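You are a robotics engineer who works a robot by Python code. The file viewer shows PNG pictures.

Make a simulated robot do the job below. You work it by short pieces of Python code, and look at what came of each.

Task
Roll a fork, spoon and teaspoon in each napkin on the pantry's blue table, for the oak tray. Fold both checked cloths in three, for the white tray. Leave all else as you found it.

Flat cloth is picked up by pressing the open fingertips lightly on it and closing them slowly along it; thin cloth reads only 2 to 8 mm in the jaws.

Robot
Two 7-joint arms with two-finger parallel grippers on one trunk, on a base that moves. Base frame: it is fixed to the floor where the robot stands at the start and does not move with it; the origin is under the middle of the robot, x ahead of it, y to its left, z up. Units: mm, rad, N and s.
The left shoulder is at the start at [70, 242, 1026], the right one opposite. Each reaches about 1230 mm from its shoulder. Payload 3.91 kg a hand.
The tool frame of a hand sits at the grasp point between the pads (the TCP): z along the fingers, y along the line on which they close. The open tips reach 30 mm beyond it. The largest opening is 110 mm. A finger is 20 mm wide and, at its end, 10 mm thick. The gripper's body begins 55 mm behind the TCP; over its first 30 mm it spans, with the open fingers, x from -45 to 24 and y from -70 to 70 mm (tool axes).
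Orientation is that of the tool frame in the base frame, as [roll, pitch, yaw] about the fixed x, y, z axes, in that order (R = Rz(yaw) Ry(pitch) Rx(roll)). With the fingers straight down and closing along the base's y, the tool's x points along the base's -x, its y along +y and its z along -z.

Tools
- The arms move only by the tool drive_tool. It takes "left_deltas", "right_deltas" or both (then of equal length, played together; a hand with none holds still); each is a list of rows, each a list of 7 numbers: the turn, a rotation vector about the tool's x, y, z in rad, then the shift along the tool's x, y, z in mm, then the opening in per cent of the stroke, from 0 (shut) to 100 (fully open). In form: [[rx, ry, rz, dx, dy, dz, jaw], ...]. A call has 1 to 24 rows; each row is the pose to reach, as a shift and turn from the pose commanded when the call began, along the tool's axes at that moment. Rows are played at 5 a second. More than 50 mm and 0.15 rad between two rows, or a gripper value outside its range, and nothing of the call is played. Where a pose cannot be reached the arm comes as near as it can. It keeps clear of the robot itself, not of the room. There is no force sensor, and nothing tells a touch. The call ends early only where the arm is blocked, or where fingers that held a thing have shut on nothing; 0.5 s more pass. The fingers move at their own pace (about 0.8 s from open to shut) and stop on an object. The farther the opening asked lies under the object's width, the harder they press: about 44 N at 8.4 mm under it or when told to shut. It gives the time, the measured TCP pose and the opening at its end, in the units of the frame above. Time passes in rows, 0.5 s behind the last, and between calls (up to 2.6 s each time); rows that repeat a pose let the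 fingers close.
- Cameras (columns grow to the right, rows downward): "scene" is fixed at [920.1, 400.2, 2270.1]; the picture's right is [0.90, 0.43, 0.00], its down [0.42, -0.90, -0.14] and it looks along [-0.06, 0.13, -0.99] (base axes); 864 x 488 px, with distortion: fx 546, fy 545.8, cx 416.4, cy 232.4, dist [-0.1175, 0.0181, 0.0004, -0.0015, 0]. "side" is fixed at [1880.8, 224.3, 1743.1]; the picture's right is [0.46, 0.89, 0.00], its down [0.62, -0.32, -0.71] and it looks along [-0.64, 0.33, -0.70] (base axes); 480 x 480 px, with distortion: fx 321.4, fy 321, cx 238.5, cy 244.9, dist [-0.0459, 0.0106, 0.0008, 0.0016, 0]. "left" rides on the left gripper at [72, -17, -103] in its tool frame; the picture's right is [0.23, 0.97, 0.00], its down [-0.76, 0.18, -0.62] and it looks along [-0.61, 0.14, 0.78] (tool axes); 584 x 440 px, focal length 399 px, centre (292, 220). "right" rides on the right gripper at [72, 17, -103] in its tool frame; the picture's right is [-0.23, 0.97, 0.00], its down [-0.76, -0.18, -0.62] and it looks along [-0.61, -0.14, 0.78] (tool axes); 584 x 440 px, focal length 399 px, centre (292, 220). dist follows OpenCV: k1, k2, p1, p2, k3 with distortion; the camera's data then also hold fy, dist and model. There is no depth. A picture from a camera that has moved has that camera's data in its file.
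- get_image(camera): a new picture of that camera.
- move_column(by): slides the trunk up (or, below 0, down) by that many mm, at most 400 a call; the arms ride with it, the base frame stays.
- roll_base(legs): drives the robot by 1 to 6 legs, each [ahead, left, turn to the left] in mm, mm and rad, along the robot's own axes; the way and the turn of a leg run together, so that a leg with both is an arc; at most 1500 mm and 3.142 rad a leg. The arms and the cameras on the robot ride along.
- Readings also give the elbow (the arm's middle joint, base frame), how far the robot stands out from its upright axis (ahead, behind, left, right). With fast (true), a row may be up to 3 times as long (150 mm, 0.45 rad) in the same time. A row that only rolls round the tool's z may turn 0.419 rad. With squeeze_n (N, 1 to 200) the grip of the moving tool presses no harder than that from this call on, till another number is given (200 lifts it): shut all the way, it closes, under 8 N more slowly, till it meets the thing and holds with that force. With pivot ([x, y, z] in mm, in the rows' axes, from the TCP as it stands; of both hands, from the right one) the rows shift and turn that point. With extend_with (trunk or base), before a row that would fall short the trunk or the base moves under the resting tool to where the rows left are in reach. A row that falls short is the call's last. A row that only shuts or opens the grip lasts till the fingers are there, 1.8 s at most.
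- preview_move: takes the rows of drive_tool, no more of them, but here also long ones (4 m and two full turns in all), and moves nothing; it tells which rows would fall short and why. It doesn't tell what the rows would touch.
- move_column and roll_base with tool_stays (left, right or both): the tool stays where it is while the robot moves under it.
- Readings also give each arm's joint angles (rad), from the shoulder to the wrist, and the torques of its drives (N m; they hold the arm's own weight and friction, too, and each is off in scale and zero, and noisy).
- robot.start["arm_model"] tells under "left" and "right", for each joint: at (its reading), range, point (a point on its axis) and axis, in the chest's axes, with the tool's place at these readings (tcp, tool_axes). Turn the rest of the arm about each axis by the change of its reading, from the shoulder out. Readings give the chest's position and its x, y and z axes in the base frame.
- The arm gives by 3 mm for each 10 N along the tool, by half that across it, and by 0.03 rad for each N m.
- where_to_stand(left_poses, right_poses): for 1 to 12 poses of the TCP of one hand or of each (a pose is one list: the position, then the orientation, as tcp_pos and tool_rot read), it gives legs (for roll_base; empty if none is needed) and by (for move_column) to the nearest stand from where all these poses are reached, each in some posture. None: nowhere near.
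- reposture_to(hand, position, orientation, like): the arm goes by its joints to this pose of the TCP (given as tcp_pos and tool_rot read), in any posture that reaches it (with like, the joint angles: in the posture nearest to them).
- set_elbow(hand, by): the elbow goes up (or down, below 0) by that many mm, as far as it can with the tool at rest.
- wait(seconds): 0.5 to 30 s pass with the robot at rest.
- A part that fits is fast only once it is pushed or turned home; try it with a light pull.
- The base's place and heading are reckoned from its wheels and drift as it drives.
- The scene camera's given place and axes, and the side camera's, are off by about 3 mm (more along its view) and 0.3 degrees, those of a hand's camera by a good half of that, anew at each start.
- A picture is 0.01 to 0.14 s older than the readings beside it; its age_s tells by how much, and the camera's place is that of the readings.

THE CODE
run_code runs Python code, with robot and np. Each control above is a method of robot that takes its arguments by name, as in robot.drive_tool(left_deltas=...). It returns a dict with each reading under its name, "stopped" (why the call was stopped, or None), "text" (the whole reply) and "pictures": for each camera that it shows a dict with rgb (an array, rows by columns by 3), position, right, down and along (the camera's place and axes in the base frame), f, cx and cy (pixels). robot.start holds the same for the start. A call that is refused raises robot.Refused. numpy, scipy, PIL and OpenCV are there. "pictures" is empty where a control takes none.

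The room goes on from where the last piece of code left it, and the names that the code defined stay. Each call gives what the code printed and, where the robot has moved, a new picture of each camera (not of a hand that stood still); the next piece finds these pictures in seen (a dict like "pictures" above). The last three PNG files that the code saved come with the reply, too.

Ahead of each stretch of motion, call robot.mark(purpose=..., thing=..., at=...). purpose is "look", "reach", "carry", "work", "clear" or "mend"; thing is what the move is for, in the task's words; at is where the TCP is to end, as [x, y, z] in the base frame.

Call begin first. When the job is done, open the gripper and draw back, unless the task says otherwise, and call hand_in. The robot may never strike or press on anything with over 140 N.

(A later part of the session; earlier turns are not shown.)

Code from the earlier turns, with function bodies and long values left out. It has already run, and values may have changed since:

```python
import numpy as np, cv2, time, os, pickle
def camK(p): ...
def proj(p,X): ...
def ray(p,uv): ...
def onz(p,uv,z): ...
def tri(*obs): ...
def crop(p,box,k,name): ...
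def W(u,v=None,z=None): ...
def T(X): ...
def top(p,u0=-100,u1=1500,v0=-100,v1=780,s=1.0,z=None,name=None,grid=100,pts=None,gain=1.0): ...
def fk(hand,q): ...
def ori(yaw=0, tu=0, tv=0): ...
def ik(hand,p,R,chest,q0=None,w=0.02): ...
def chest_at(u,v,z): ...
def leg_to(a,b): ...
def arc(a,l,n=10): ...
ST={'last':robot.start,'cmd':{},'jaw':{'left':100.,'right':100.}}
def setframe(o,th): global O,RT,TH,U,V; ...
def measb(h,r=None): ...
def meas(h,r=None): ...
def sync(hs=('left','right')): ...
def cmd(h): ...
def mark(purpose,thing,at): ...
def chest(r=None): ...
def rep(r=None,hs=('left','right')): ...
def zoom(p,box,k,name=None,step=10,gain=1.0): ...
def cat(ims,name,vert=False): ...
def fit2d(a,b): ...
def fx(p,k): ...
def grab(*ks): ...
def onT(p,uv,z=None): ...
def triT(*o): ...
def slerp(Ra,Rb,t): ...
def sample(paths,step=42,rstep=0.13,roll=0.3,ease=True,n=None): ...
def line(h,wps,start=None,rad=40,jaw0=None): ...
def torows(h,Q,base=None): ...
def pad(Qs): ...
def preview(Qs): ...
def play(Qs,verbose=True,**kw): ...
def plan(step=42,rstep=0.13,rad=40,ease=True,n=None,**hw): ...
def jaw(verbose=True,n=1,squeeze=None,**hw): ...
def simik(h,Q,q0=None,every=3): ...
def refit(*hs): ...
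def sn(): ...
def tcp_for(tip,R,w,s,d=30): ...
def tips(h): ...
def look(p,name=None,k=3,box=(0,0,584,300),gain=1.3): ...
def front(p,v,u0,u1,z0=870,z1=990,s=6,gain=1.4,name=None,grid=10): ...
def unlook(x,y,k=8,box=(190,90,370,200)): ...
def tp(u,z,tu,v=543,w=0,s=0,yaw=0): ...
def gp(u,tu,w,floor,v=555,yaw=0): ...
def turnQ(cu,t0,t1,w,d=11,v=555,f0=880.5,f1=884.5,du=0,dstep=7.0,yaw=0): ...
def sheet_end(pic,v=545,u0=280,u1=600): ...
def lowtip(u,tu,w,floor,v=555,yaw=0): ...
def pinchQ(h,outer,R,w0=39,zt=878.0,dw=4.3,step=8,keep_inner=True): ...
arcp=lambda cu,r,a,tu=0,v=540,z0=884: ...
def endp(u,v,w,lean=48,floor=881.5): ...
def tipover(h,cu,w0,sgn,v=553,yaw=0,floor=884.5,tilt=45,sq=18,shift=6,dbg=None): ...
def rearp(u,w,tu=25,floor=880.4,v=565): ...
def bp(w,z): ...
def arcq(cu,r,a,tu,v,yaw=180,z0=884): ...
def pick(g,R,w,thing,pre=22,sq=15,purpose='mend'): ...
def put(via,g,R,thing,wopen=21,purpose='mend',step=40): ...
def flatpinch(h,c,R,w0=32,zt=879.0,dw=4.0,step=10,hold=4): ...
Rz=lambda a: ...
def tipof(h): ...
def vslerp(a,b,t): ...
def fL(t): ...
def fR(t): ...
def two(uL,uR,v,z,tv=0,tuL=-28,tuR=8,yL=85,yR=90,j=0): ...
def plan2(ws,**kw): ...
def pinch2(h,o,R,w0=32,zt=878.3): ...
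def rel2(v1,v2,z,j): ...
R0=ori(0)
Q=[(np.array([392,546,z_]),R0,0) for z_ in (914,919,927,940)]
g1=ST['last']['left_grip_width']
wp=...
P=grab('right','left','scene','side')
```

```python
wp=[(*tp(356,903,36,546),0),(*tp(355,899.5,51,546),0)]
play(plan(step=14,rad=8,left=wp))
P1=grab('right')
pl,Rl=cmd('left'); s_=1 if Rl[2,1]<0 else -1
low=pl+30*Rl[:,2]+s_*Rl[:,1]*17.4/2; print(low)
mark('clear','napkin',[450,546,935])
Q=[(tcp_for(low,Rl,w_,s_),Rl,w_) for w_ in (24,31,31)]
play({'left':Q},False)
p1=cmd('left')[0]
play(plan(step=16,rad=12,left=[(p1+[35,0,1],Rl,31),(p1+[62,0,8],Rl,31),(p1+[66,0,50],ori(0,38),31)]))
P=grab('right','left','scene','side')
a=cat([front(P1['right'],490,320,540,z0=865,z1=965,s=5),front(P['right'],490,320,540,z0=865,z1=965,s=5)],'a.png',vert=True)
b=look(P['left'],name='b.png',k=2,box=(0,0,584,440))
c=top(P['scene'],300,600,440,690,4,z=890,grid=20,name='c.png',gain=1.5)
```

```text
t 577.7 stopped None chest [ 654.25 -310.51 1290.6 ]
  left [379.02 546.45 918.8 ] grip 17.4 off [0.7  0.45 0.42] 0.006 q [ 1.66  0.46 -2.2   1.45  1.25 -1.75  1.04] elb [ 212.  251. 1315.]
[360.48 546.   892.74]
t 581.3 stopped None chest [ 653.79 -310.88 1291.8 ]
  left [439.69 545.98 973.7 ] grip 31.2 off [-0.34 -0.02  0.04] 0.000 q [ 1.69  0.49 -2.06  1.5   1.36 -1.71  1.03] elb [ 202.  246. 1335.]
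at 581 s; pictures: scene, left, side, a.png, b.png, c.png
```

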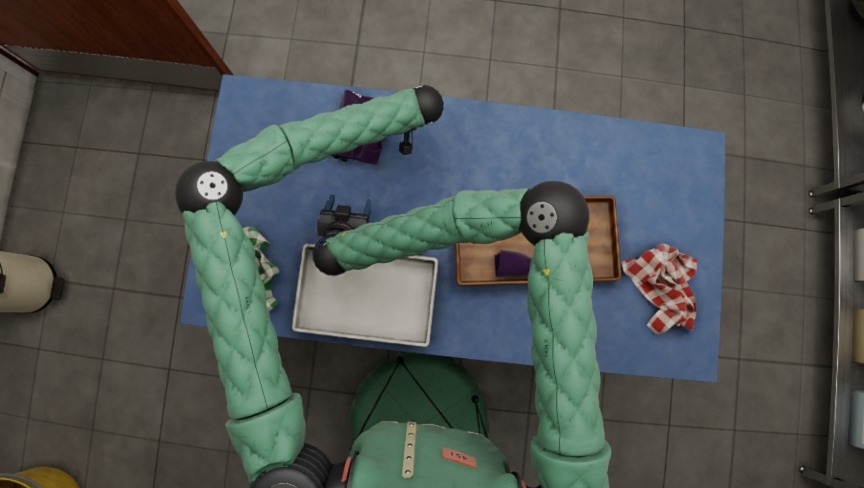

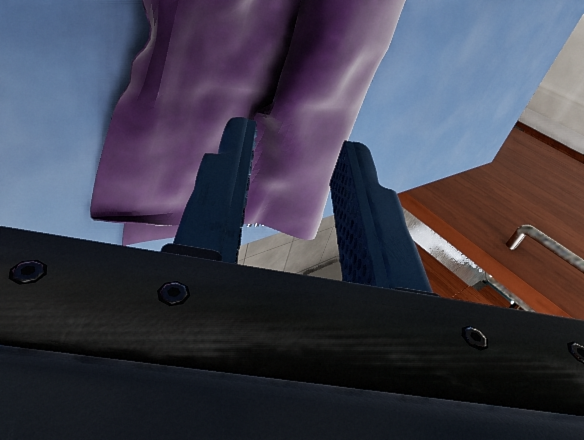

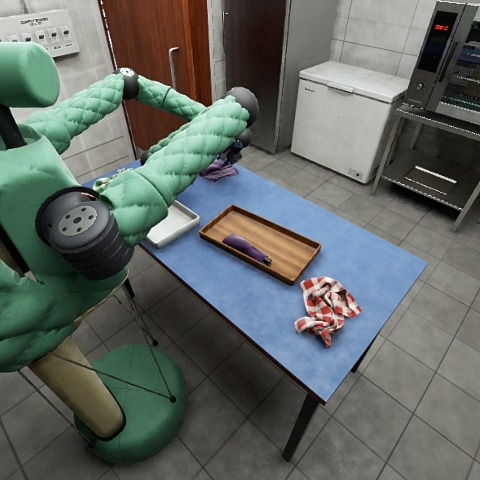

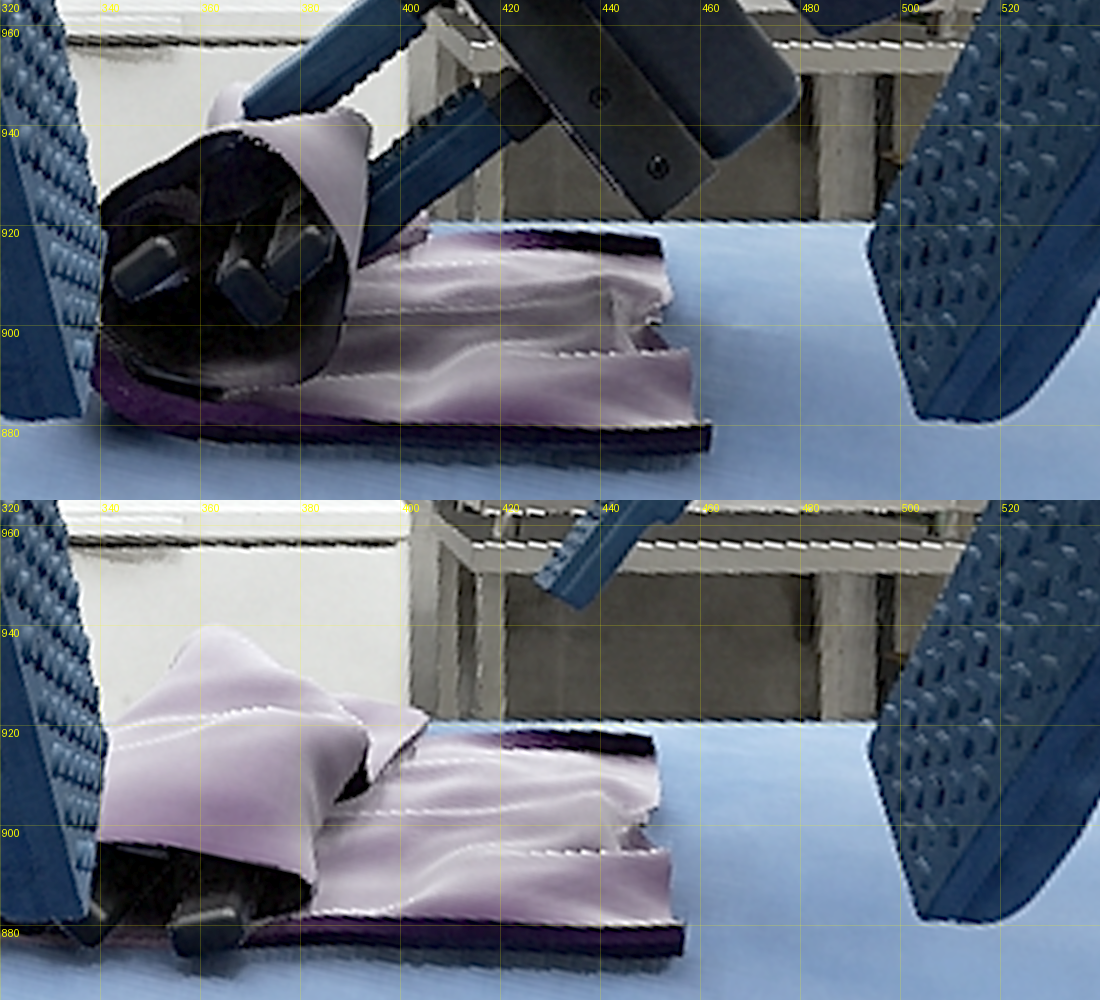

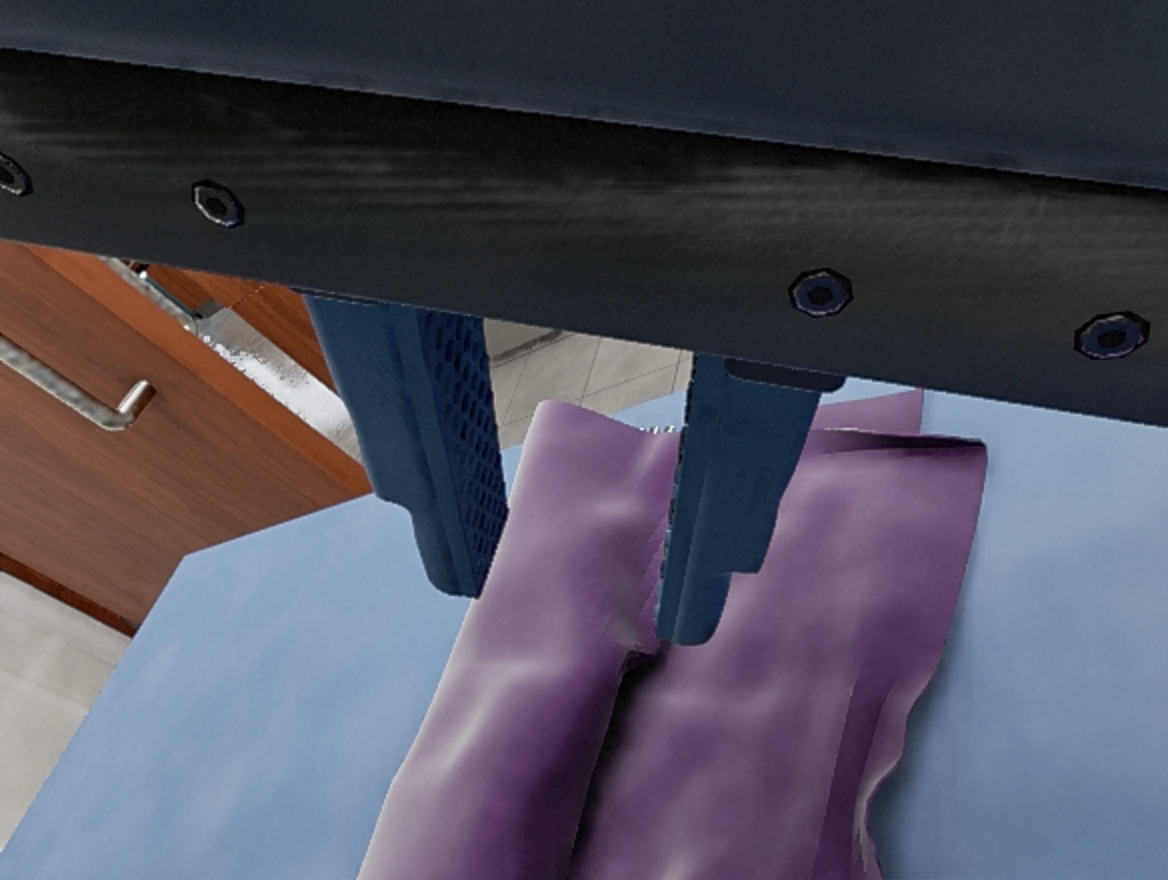

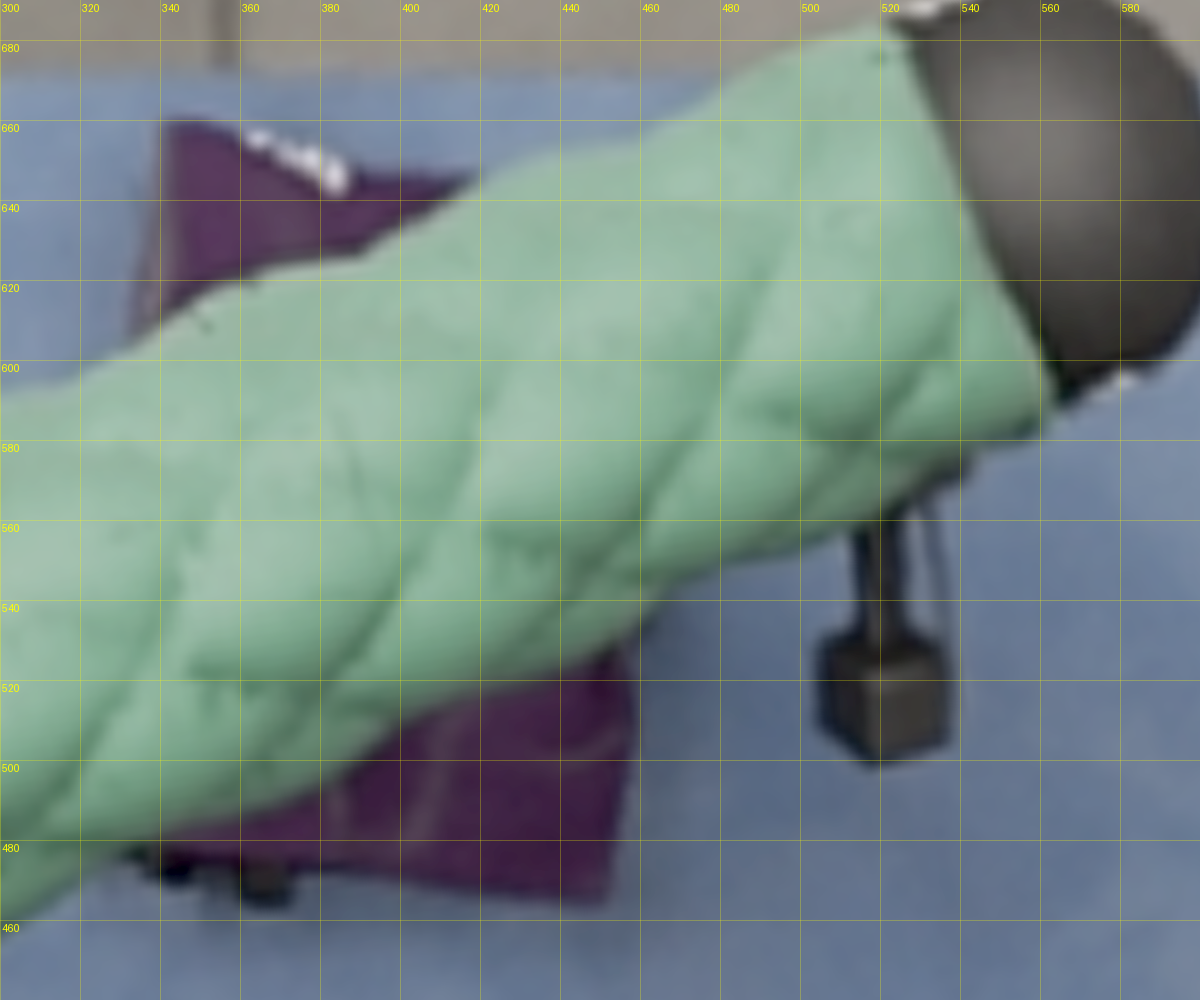

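```python
mark('reach','napkin',[315,552,945])
play(plan(step=30,rad=20,left=[(*tp(370,962,5,550),31),(*tp(330,930,-25,552),33)]))
P=grab('right','left','scene','side')
a=front(P['right'],474,290,480,z0=865,z1=965,s=6,name='a.png')
b=top(P['left'],280,480,480,670,5,z=890,grid=10,name='b.png',gain=1.3)
c=top(P['scene'],280,520,440,690,4,z=890,grid=20,name='c.png',gain=1.5)
```

```text
t 583.8 stopped None chest [ 650.99 -312.07 1291.5 ]
  left [317.7  552.07 957.8 ] grip 31.2 off [0.38 0.07 0.61] 0.004 q [ 1.45  0.93 -1.68  1.47  1.92 -1.14  0.43] elb [  13.  108. 1247.]
at 584 s; pictures: scene, left, side, a.png, b.png, c.png
```

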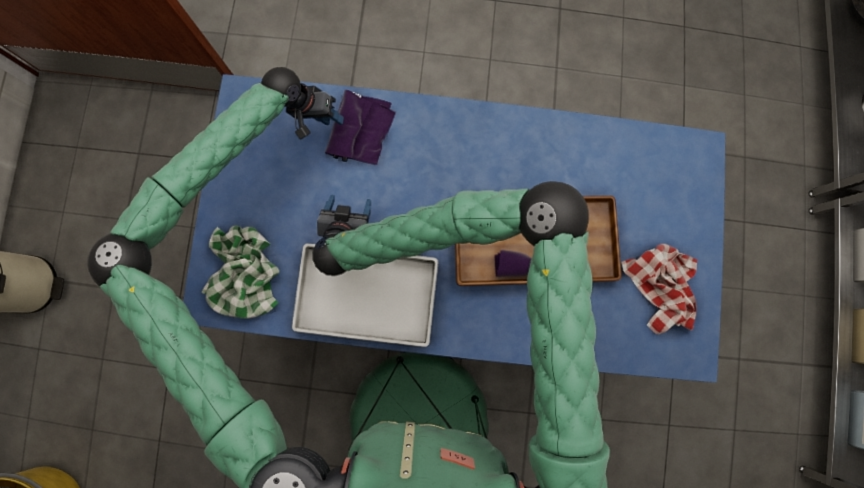

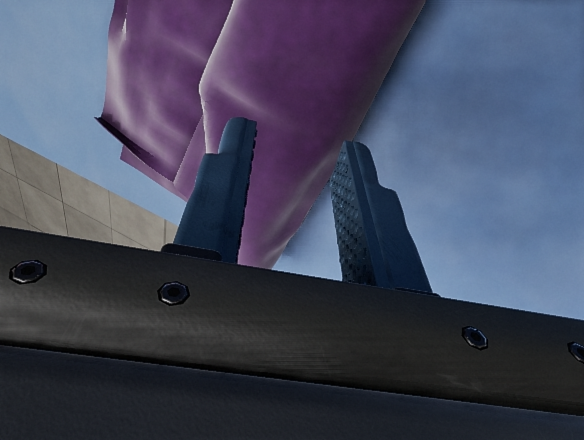

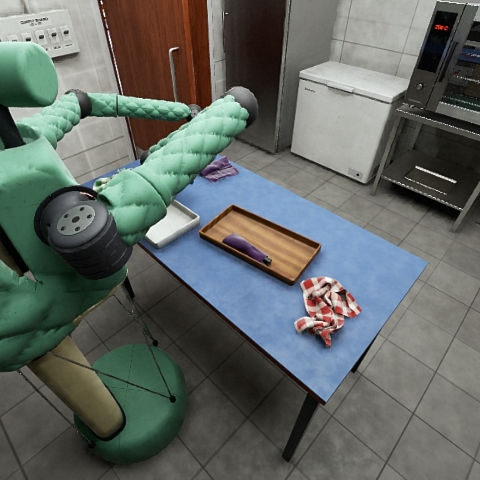

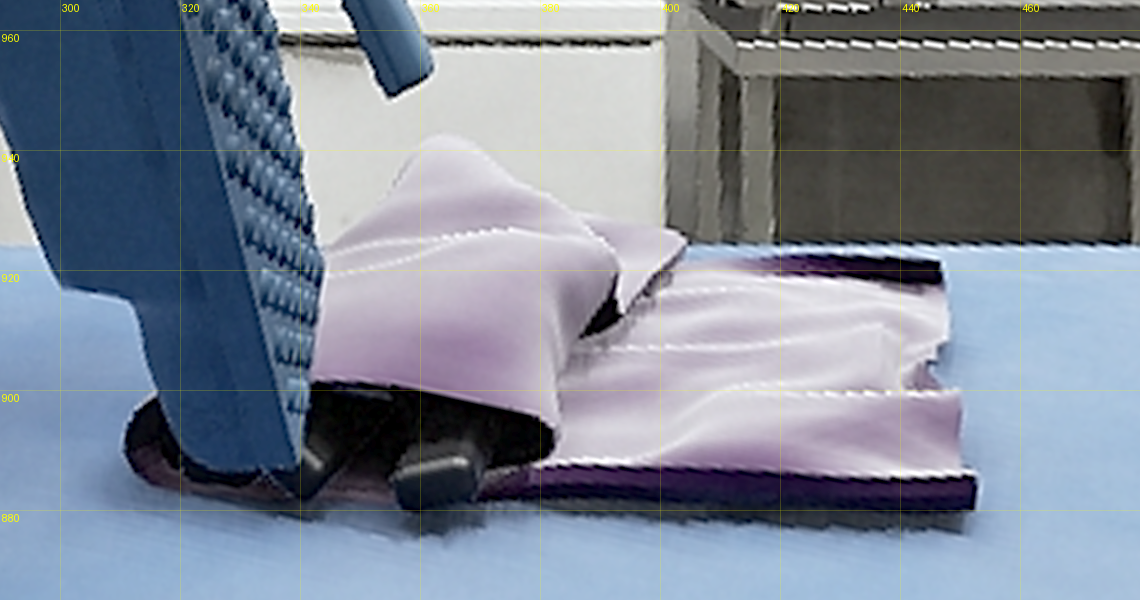

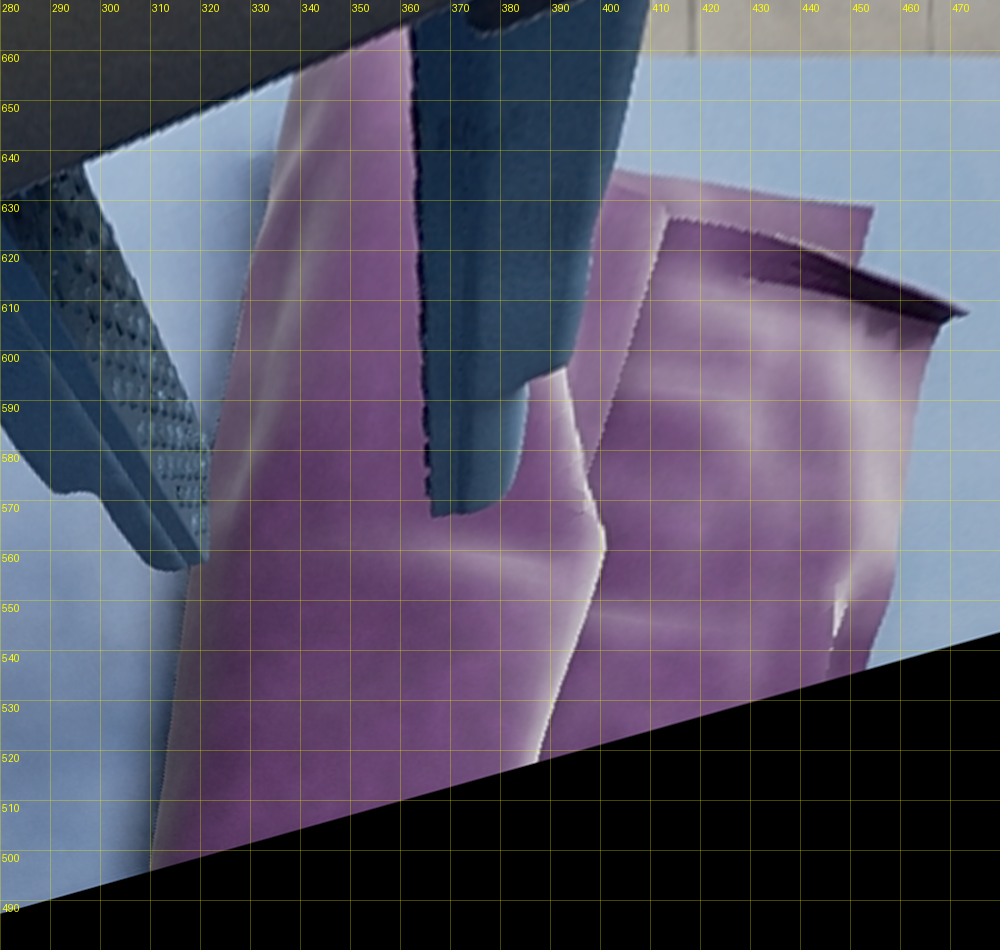

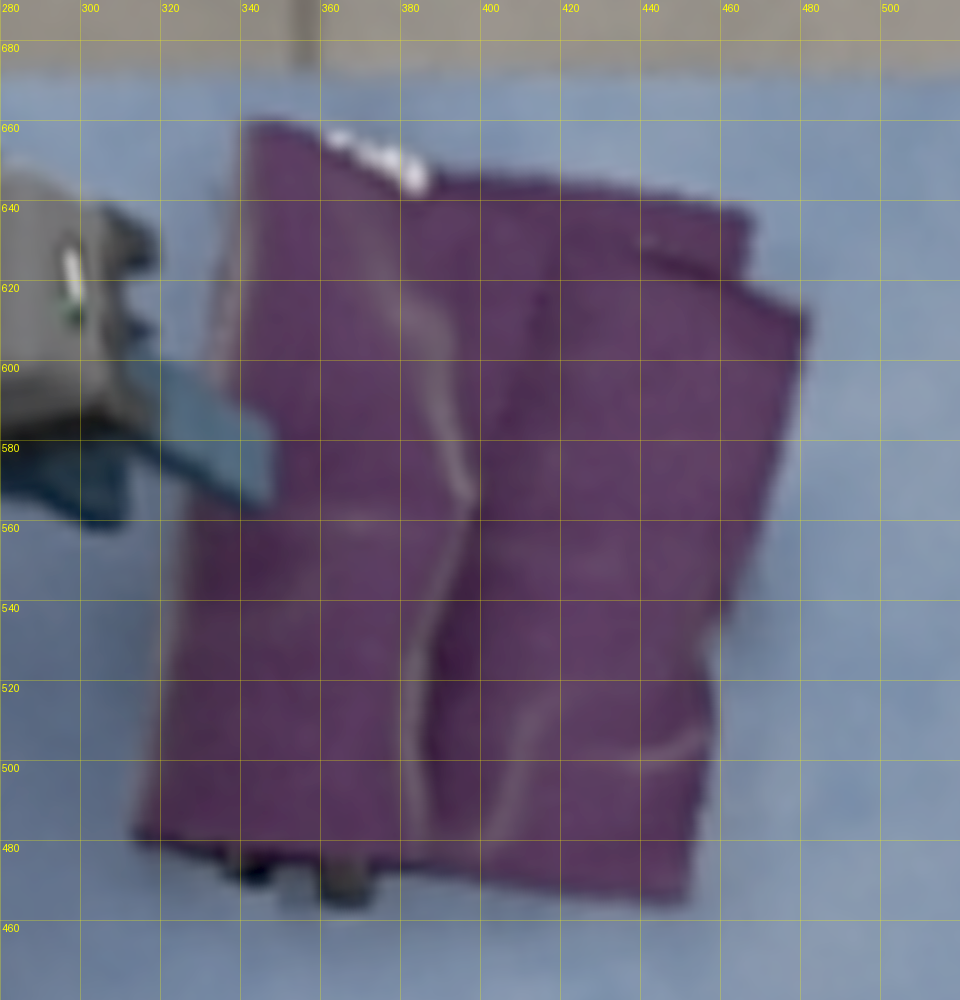

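```python
mark('work','napkin',[400,545,911])
YW=-8.5
def snug(w,fl=879.3,u=425,v=542): return lowtip(u,np.degrees(np.arcsin(4.2/(w+10))),w,fl,v=v,yaw=YW)
Qs=plan(step=26,rad=14,left=[(*tp(385,940,-8,546,yaw=-4),18),snug(13,925),snug(13,890)])
Qs['left']+=[snug(13,883),snug(13),snug(13)]+[snug(w_) for w_ in (18,23,28,33,38,43)]
play(Qs)
P=grab('right','left','scene')
a=front(P['right'],474,280,480,z0=865,z1=965,s=6,name='a.png')
b=top(P['left'],280,480,480,670,5,z=890,grid=10,name='b.png',gain=1.3)
c=top(P['scene'],260,520,440,690,4,z=890,grid=20,name='c.png',gain=1.5)
```

```text
t 587.5 stopped None chest [ 652.74 -311.98 1291.  ]
  left [407.24 545.41 913.1 ] grip 43.4 off [1.06 0.23 1.42] 0.003 q [ 1.56  0.71 -1.9   1.52  1.51 -1.29  0.71] elb [ 101.  190. 1276.]
at 588 s; pictures: scene, left, side, a.png, b.png, c.png
```

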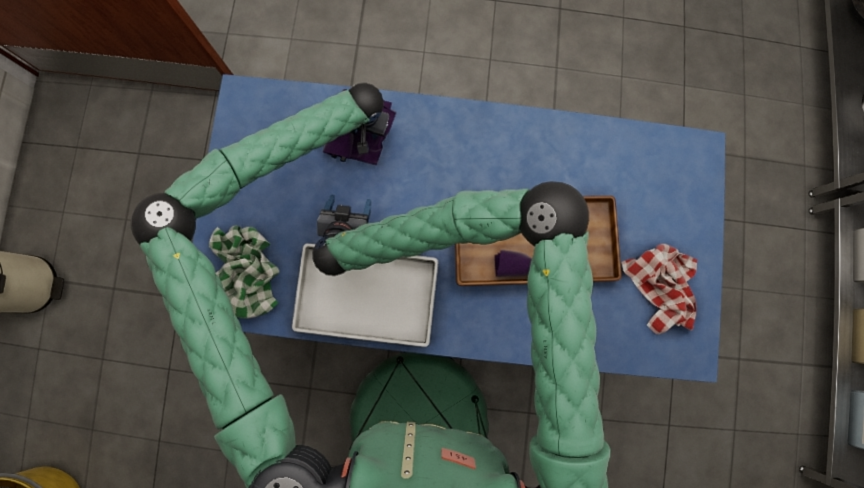

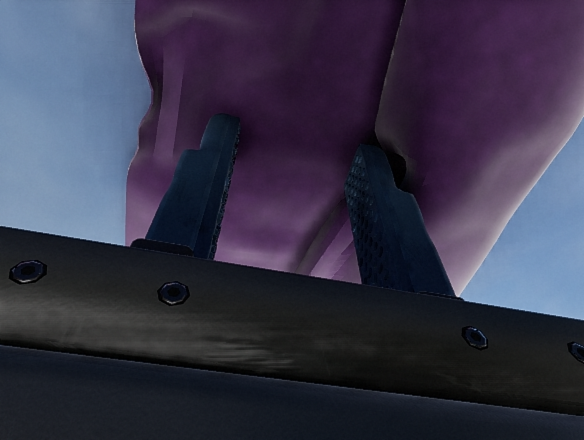

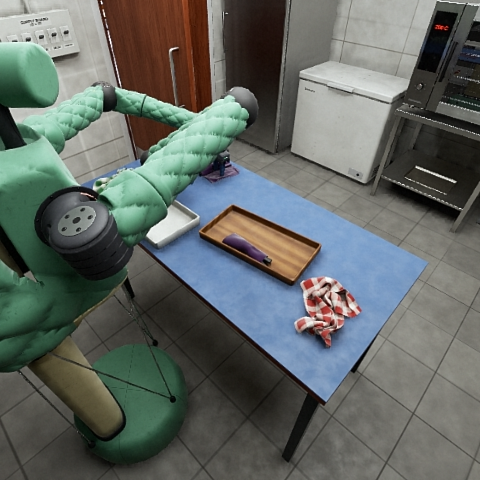

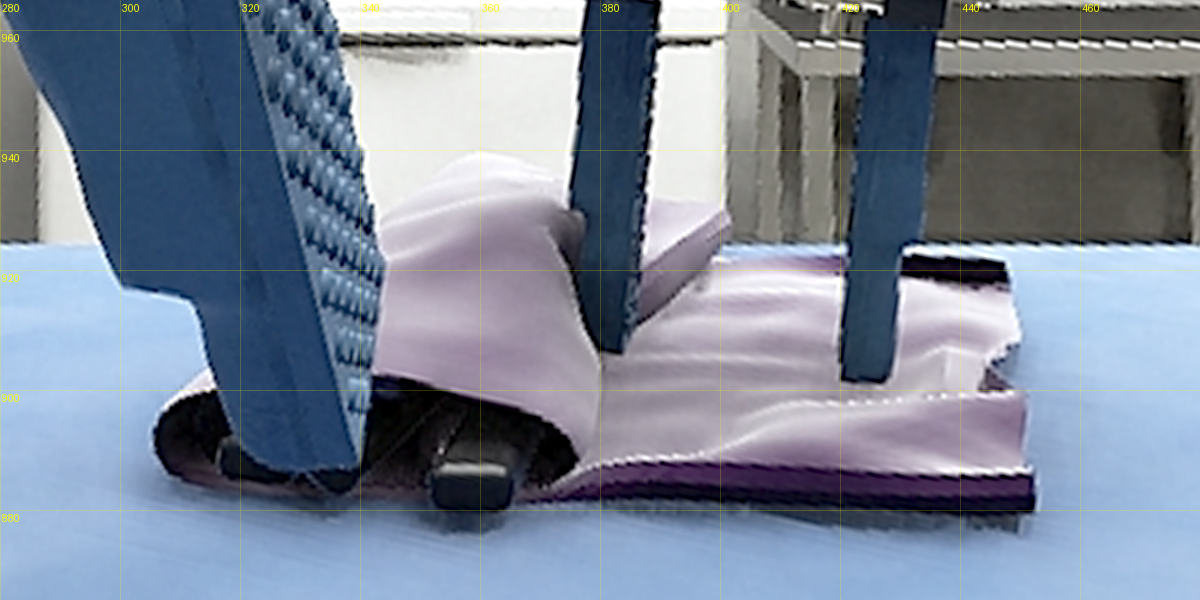

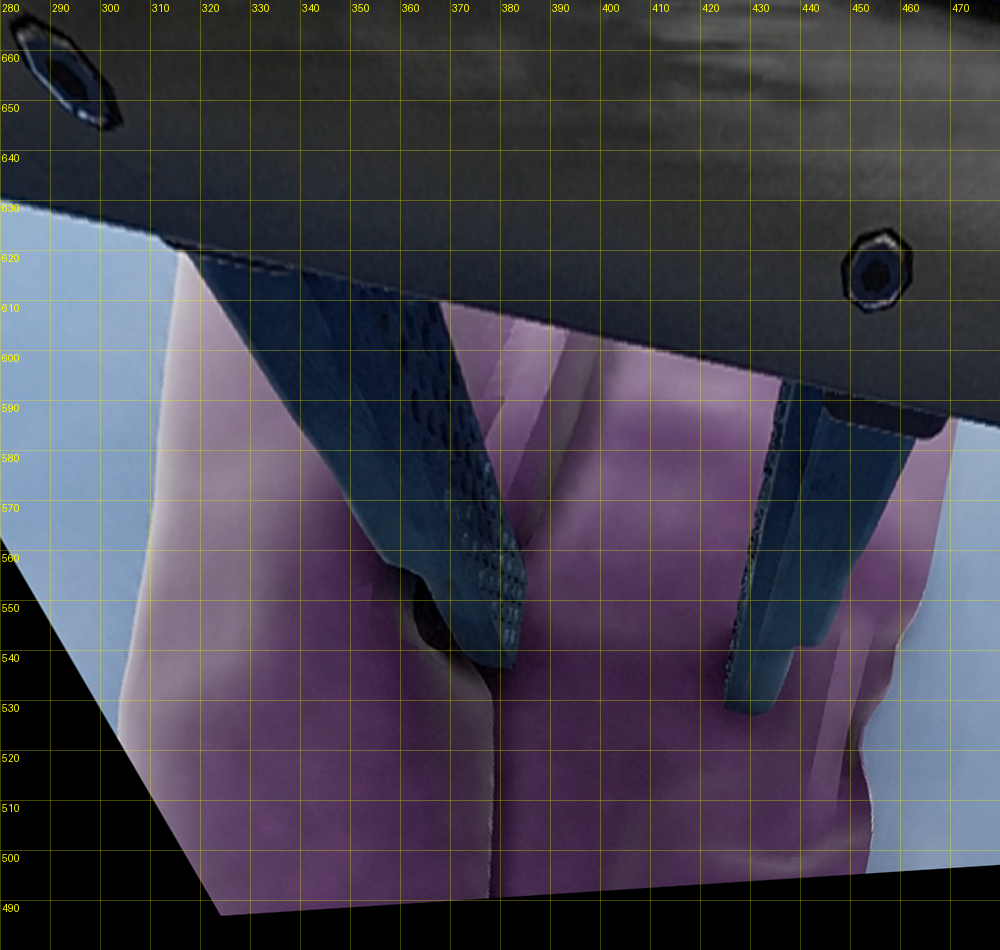

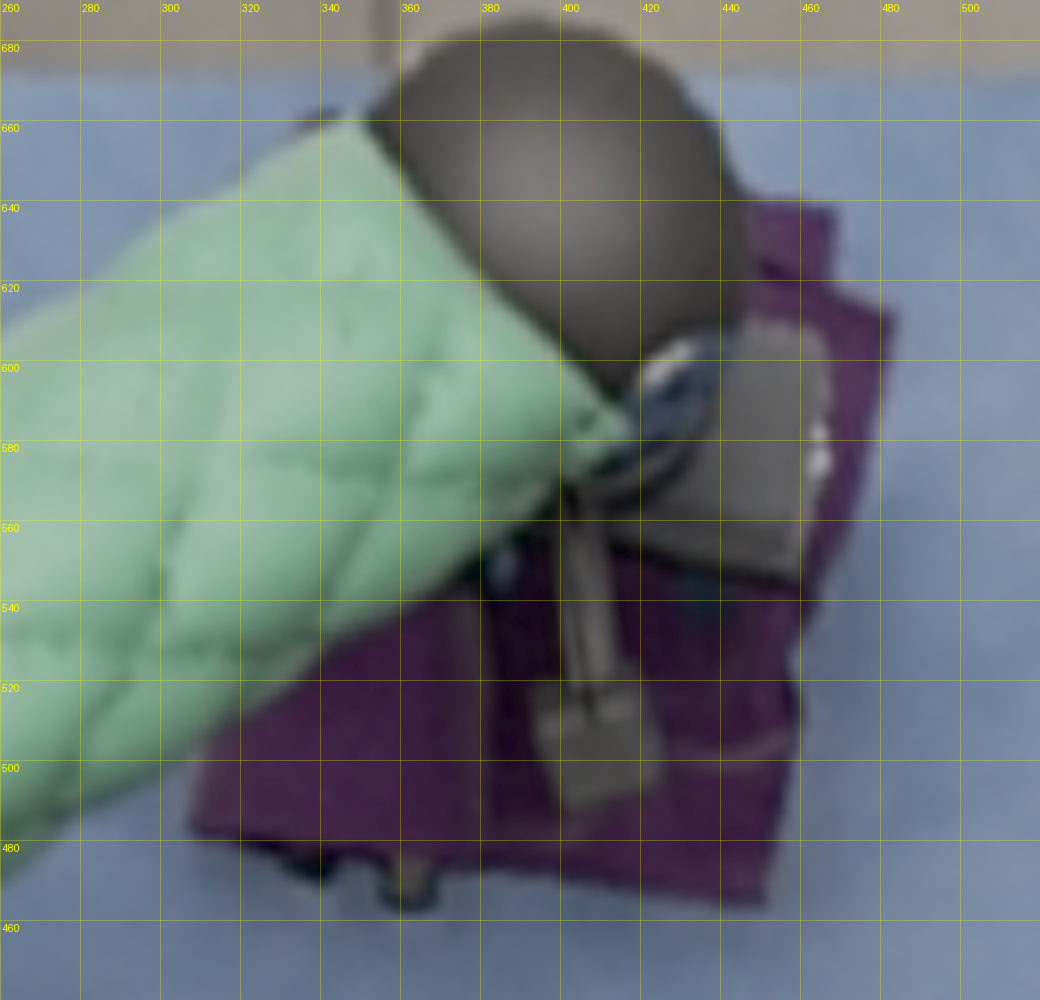

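```python
play({'left':[snug(w_) for w_ in (48,53,58,63,68,73)]})
P=grab('right','left','scene')
a=front(P['right'],474,260,480,z0=865,z1=965,s=6,name='a.png')
b=look(P['left'],name='b.png',k=2,box=(0,0,584,440))
c=top(P['scene'],260,520,440,690,4,z=890,grid=20,name='c.png',gain=1.5)
```

```text
t 589.2 stopped None chest [ 652.55 -311.91 1291.1 ]
  left [391.44 548.   913.  ] grip 73.1 off [0.98 0.6  1.41] 0.003 q [ 1.55  0.73 -1.89  1.51  1.53 -1.28  0.67] elb [  90.  182. 1273.]
at 589 s; pictures: scene, left, side, a.png, b.png, c.png
```

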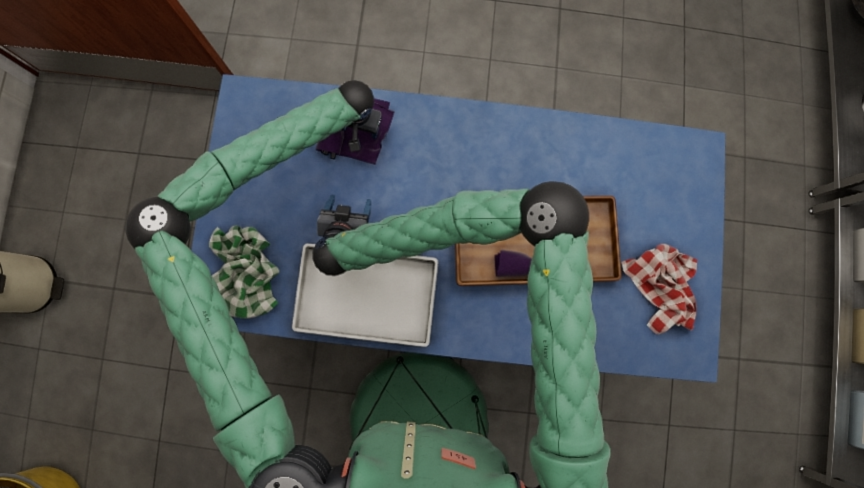

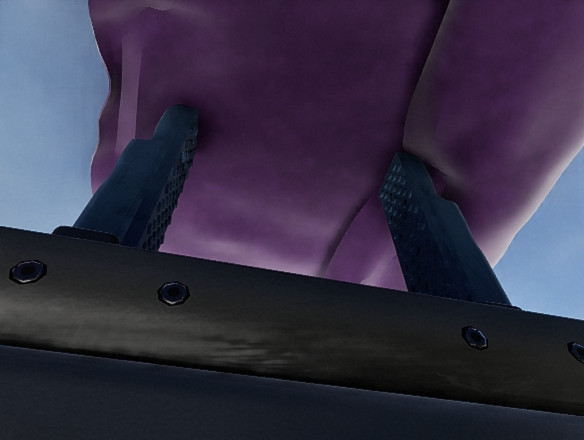

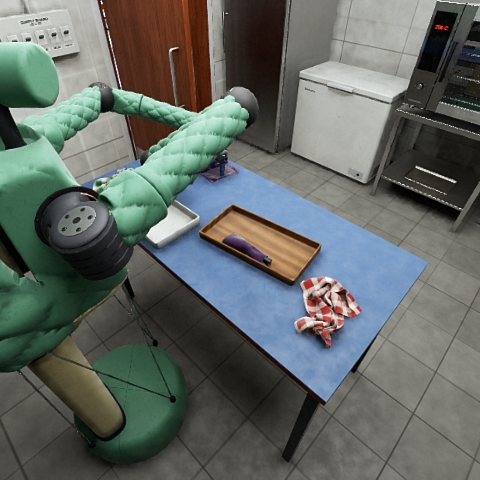

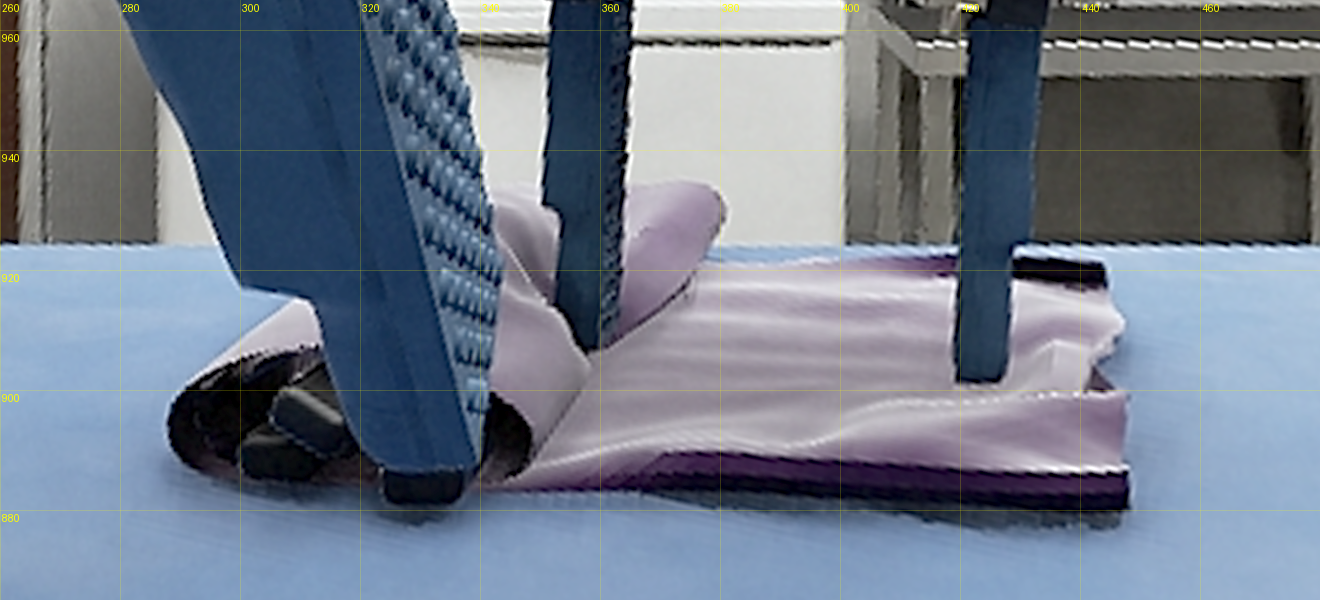

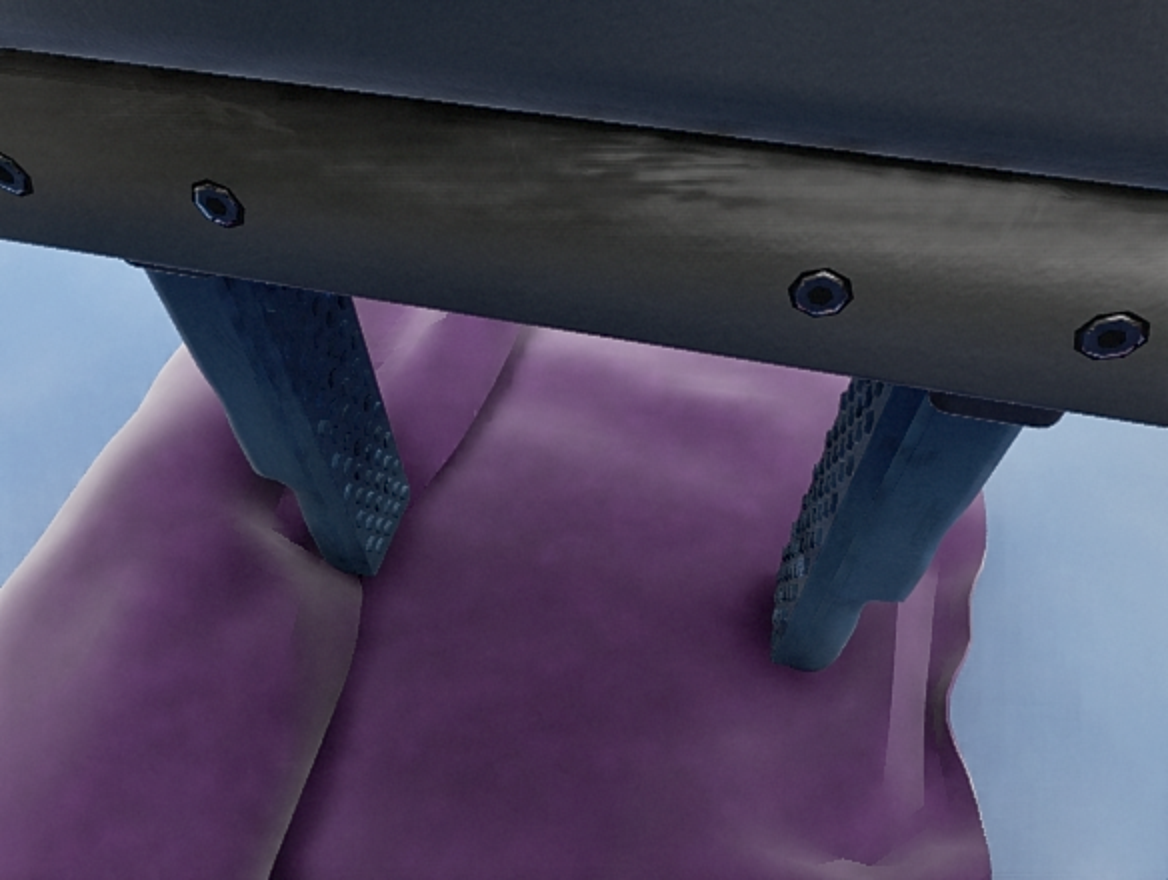

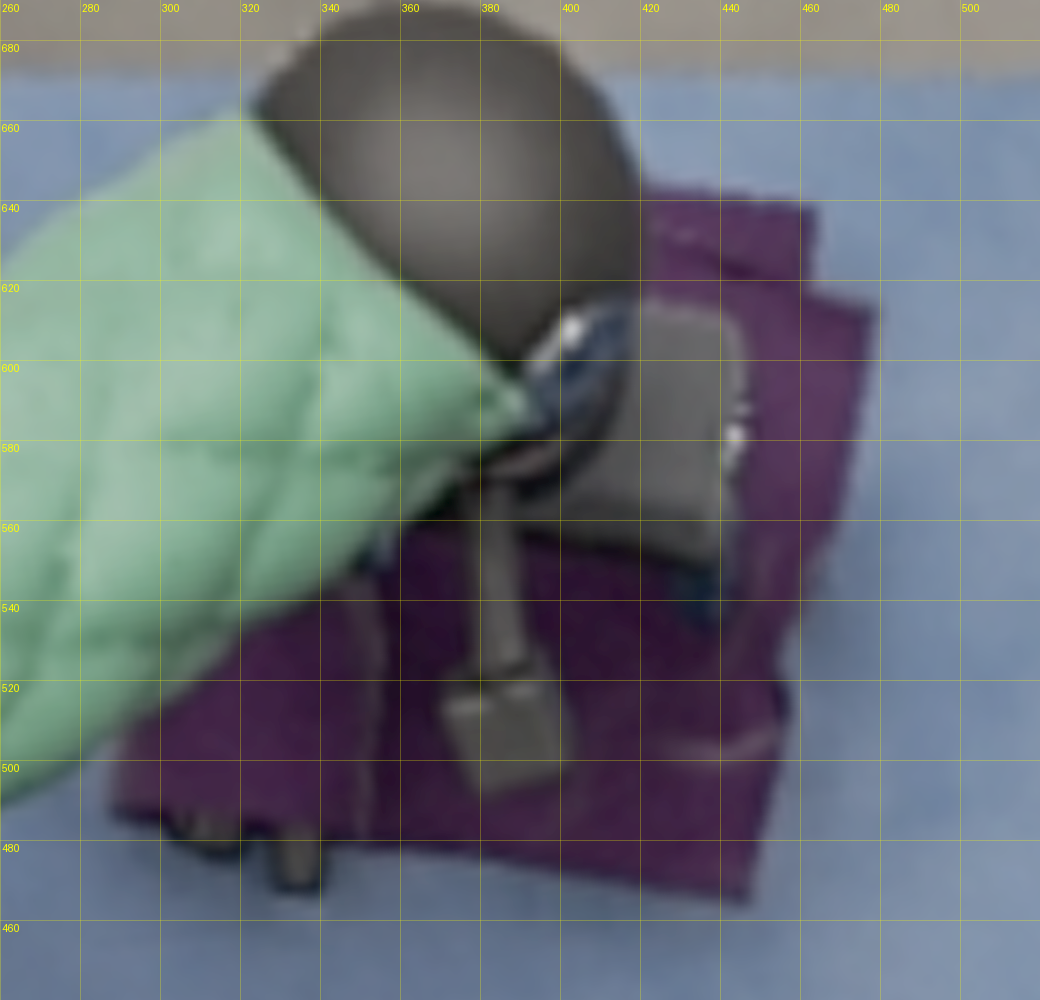

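```python
mark('reach','napkin',[295,556,945])
pl,Rl=cmd('left')
play(plan(step=24,rad=12,left=[(pl+[3,0,6],Rl,66),(pl+[0,0,48],Rl,55),(*tp(335,945,-12,555,yaw=YW),36),(*tp(308,922,-25,556,yaw=YW),33)]))
P=grab('right','left','scene')
a=front(P['right'],474,260,480,z0=865,z1=965,s=6,name='a.png')
b=top(P['left'],260,480,480,670,5,z=890,grid=10,name='b.png',gain=1.3)
c=top(P['scene'],260,520,440,690,4,z=890,grid=20,name='c.png',gain=1.5)
```

```text
t 591.4 stopped None chest [ 650.94 -311.95 1290.8 ]
  left [295.8  556.31 949.6 ] grip 33.5 off [0.48 0.31 0.41] 0.004 q [ 1.45  0.94 -1.69  1.43  1.93 -1.15  0.24] elb [  10.  105. 1245.]
at 591 s; pictures: scene, left, side, a.png, b.png, c.png
```

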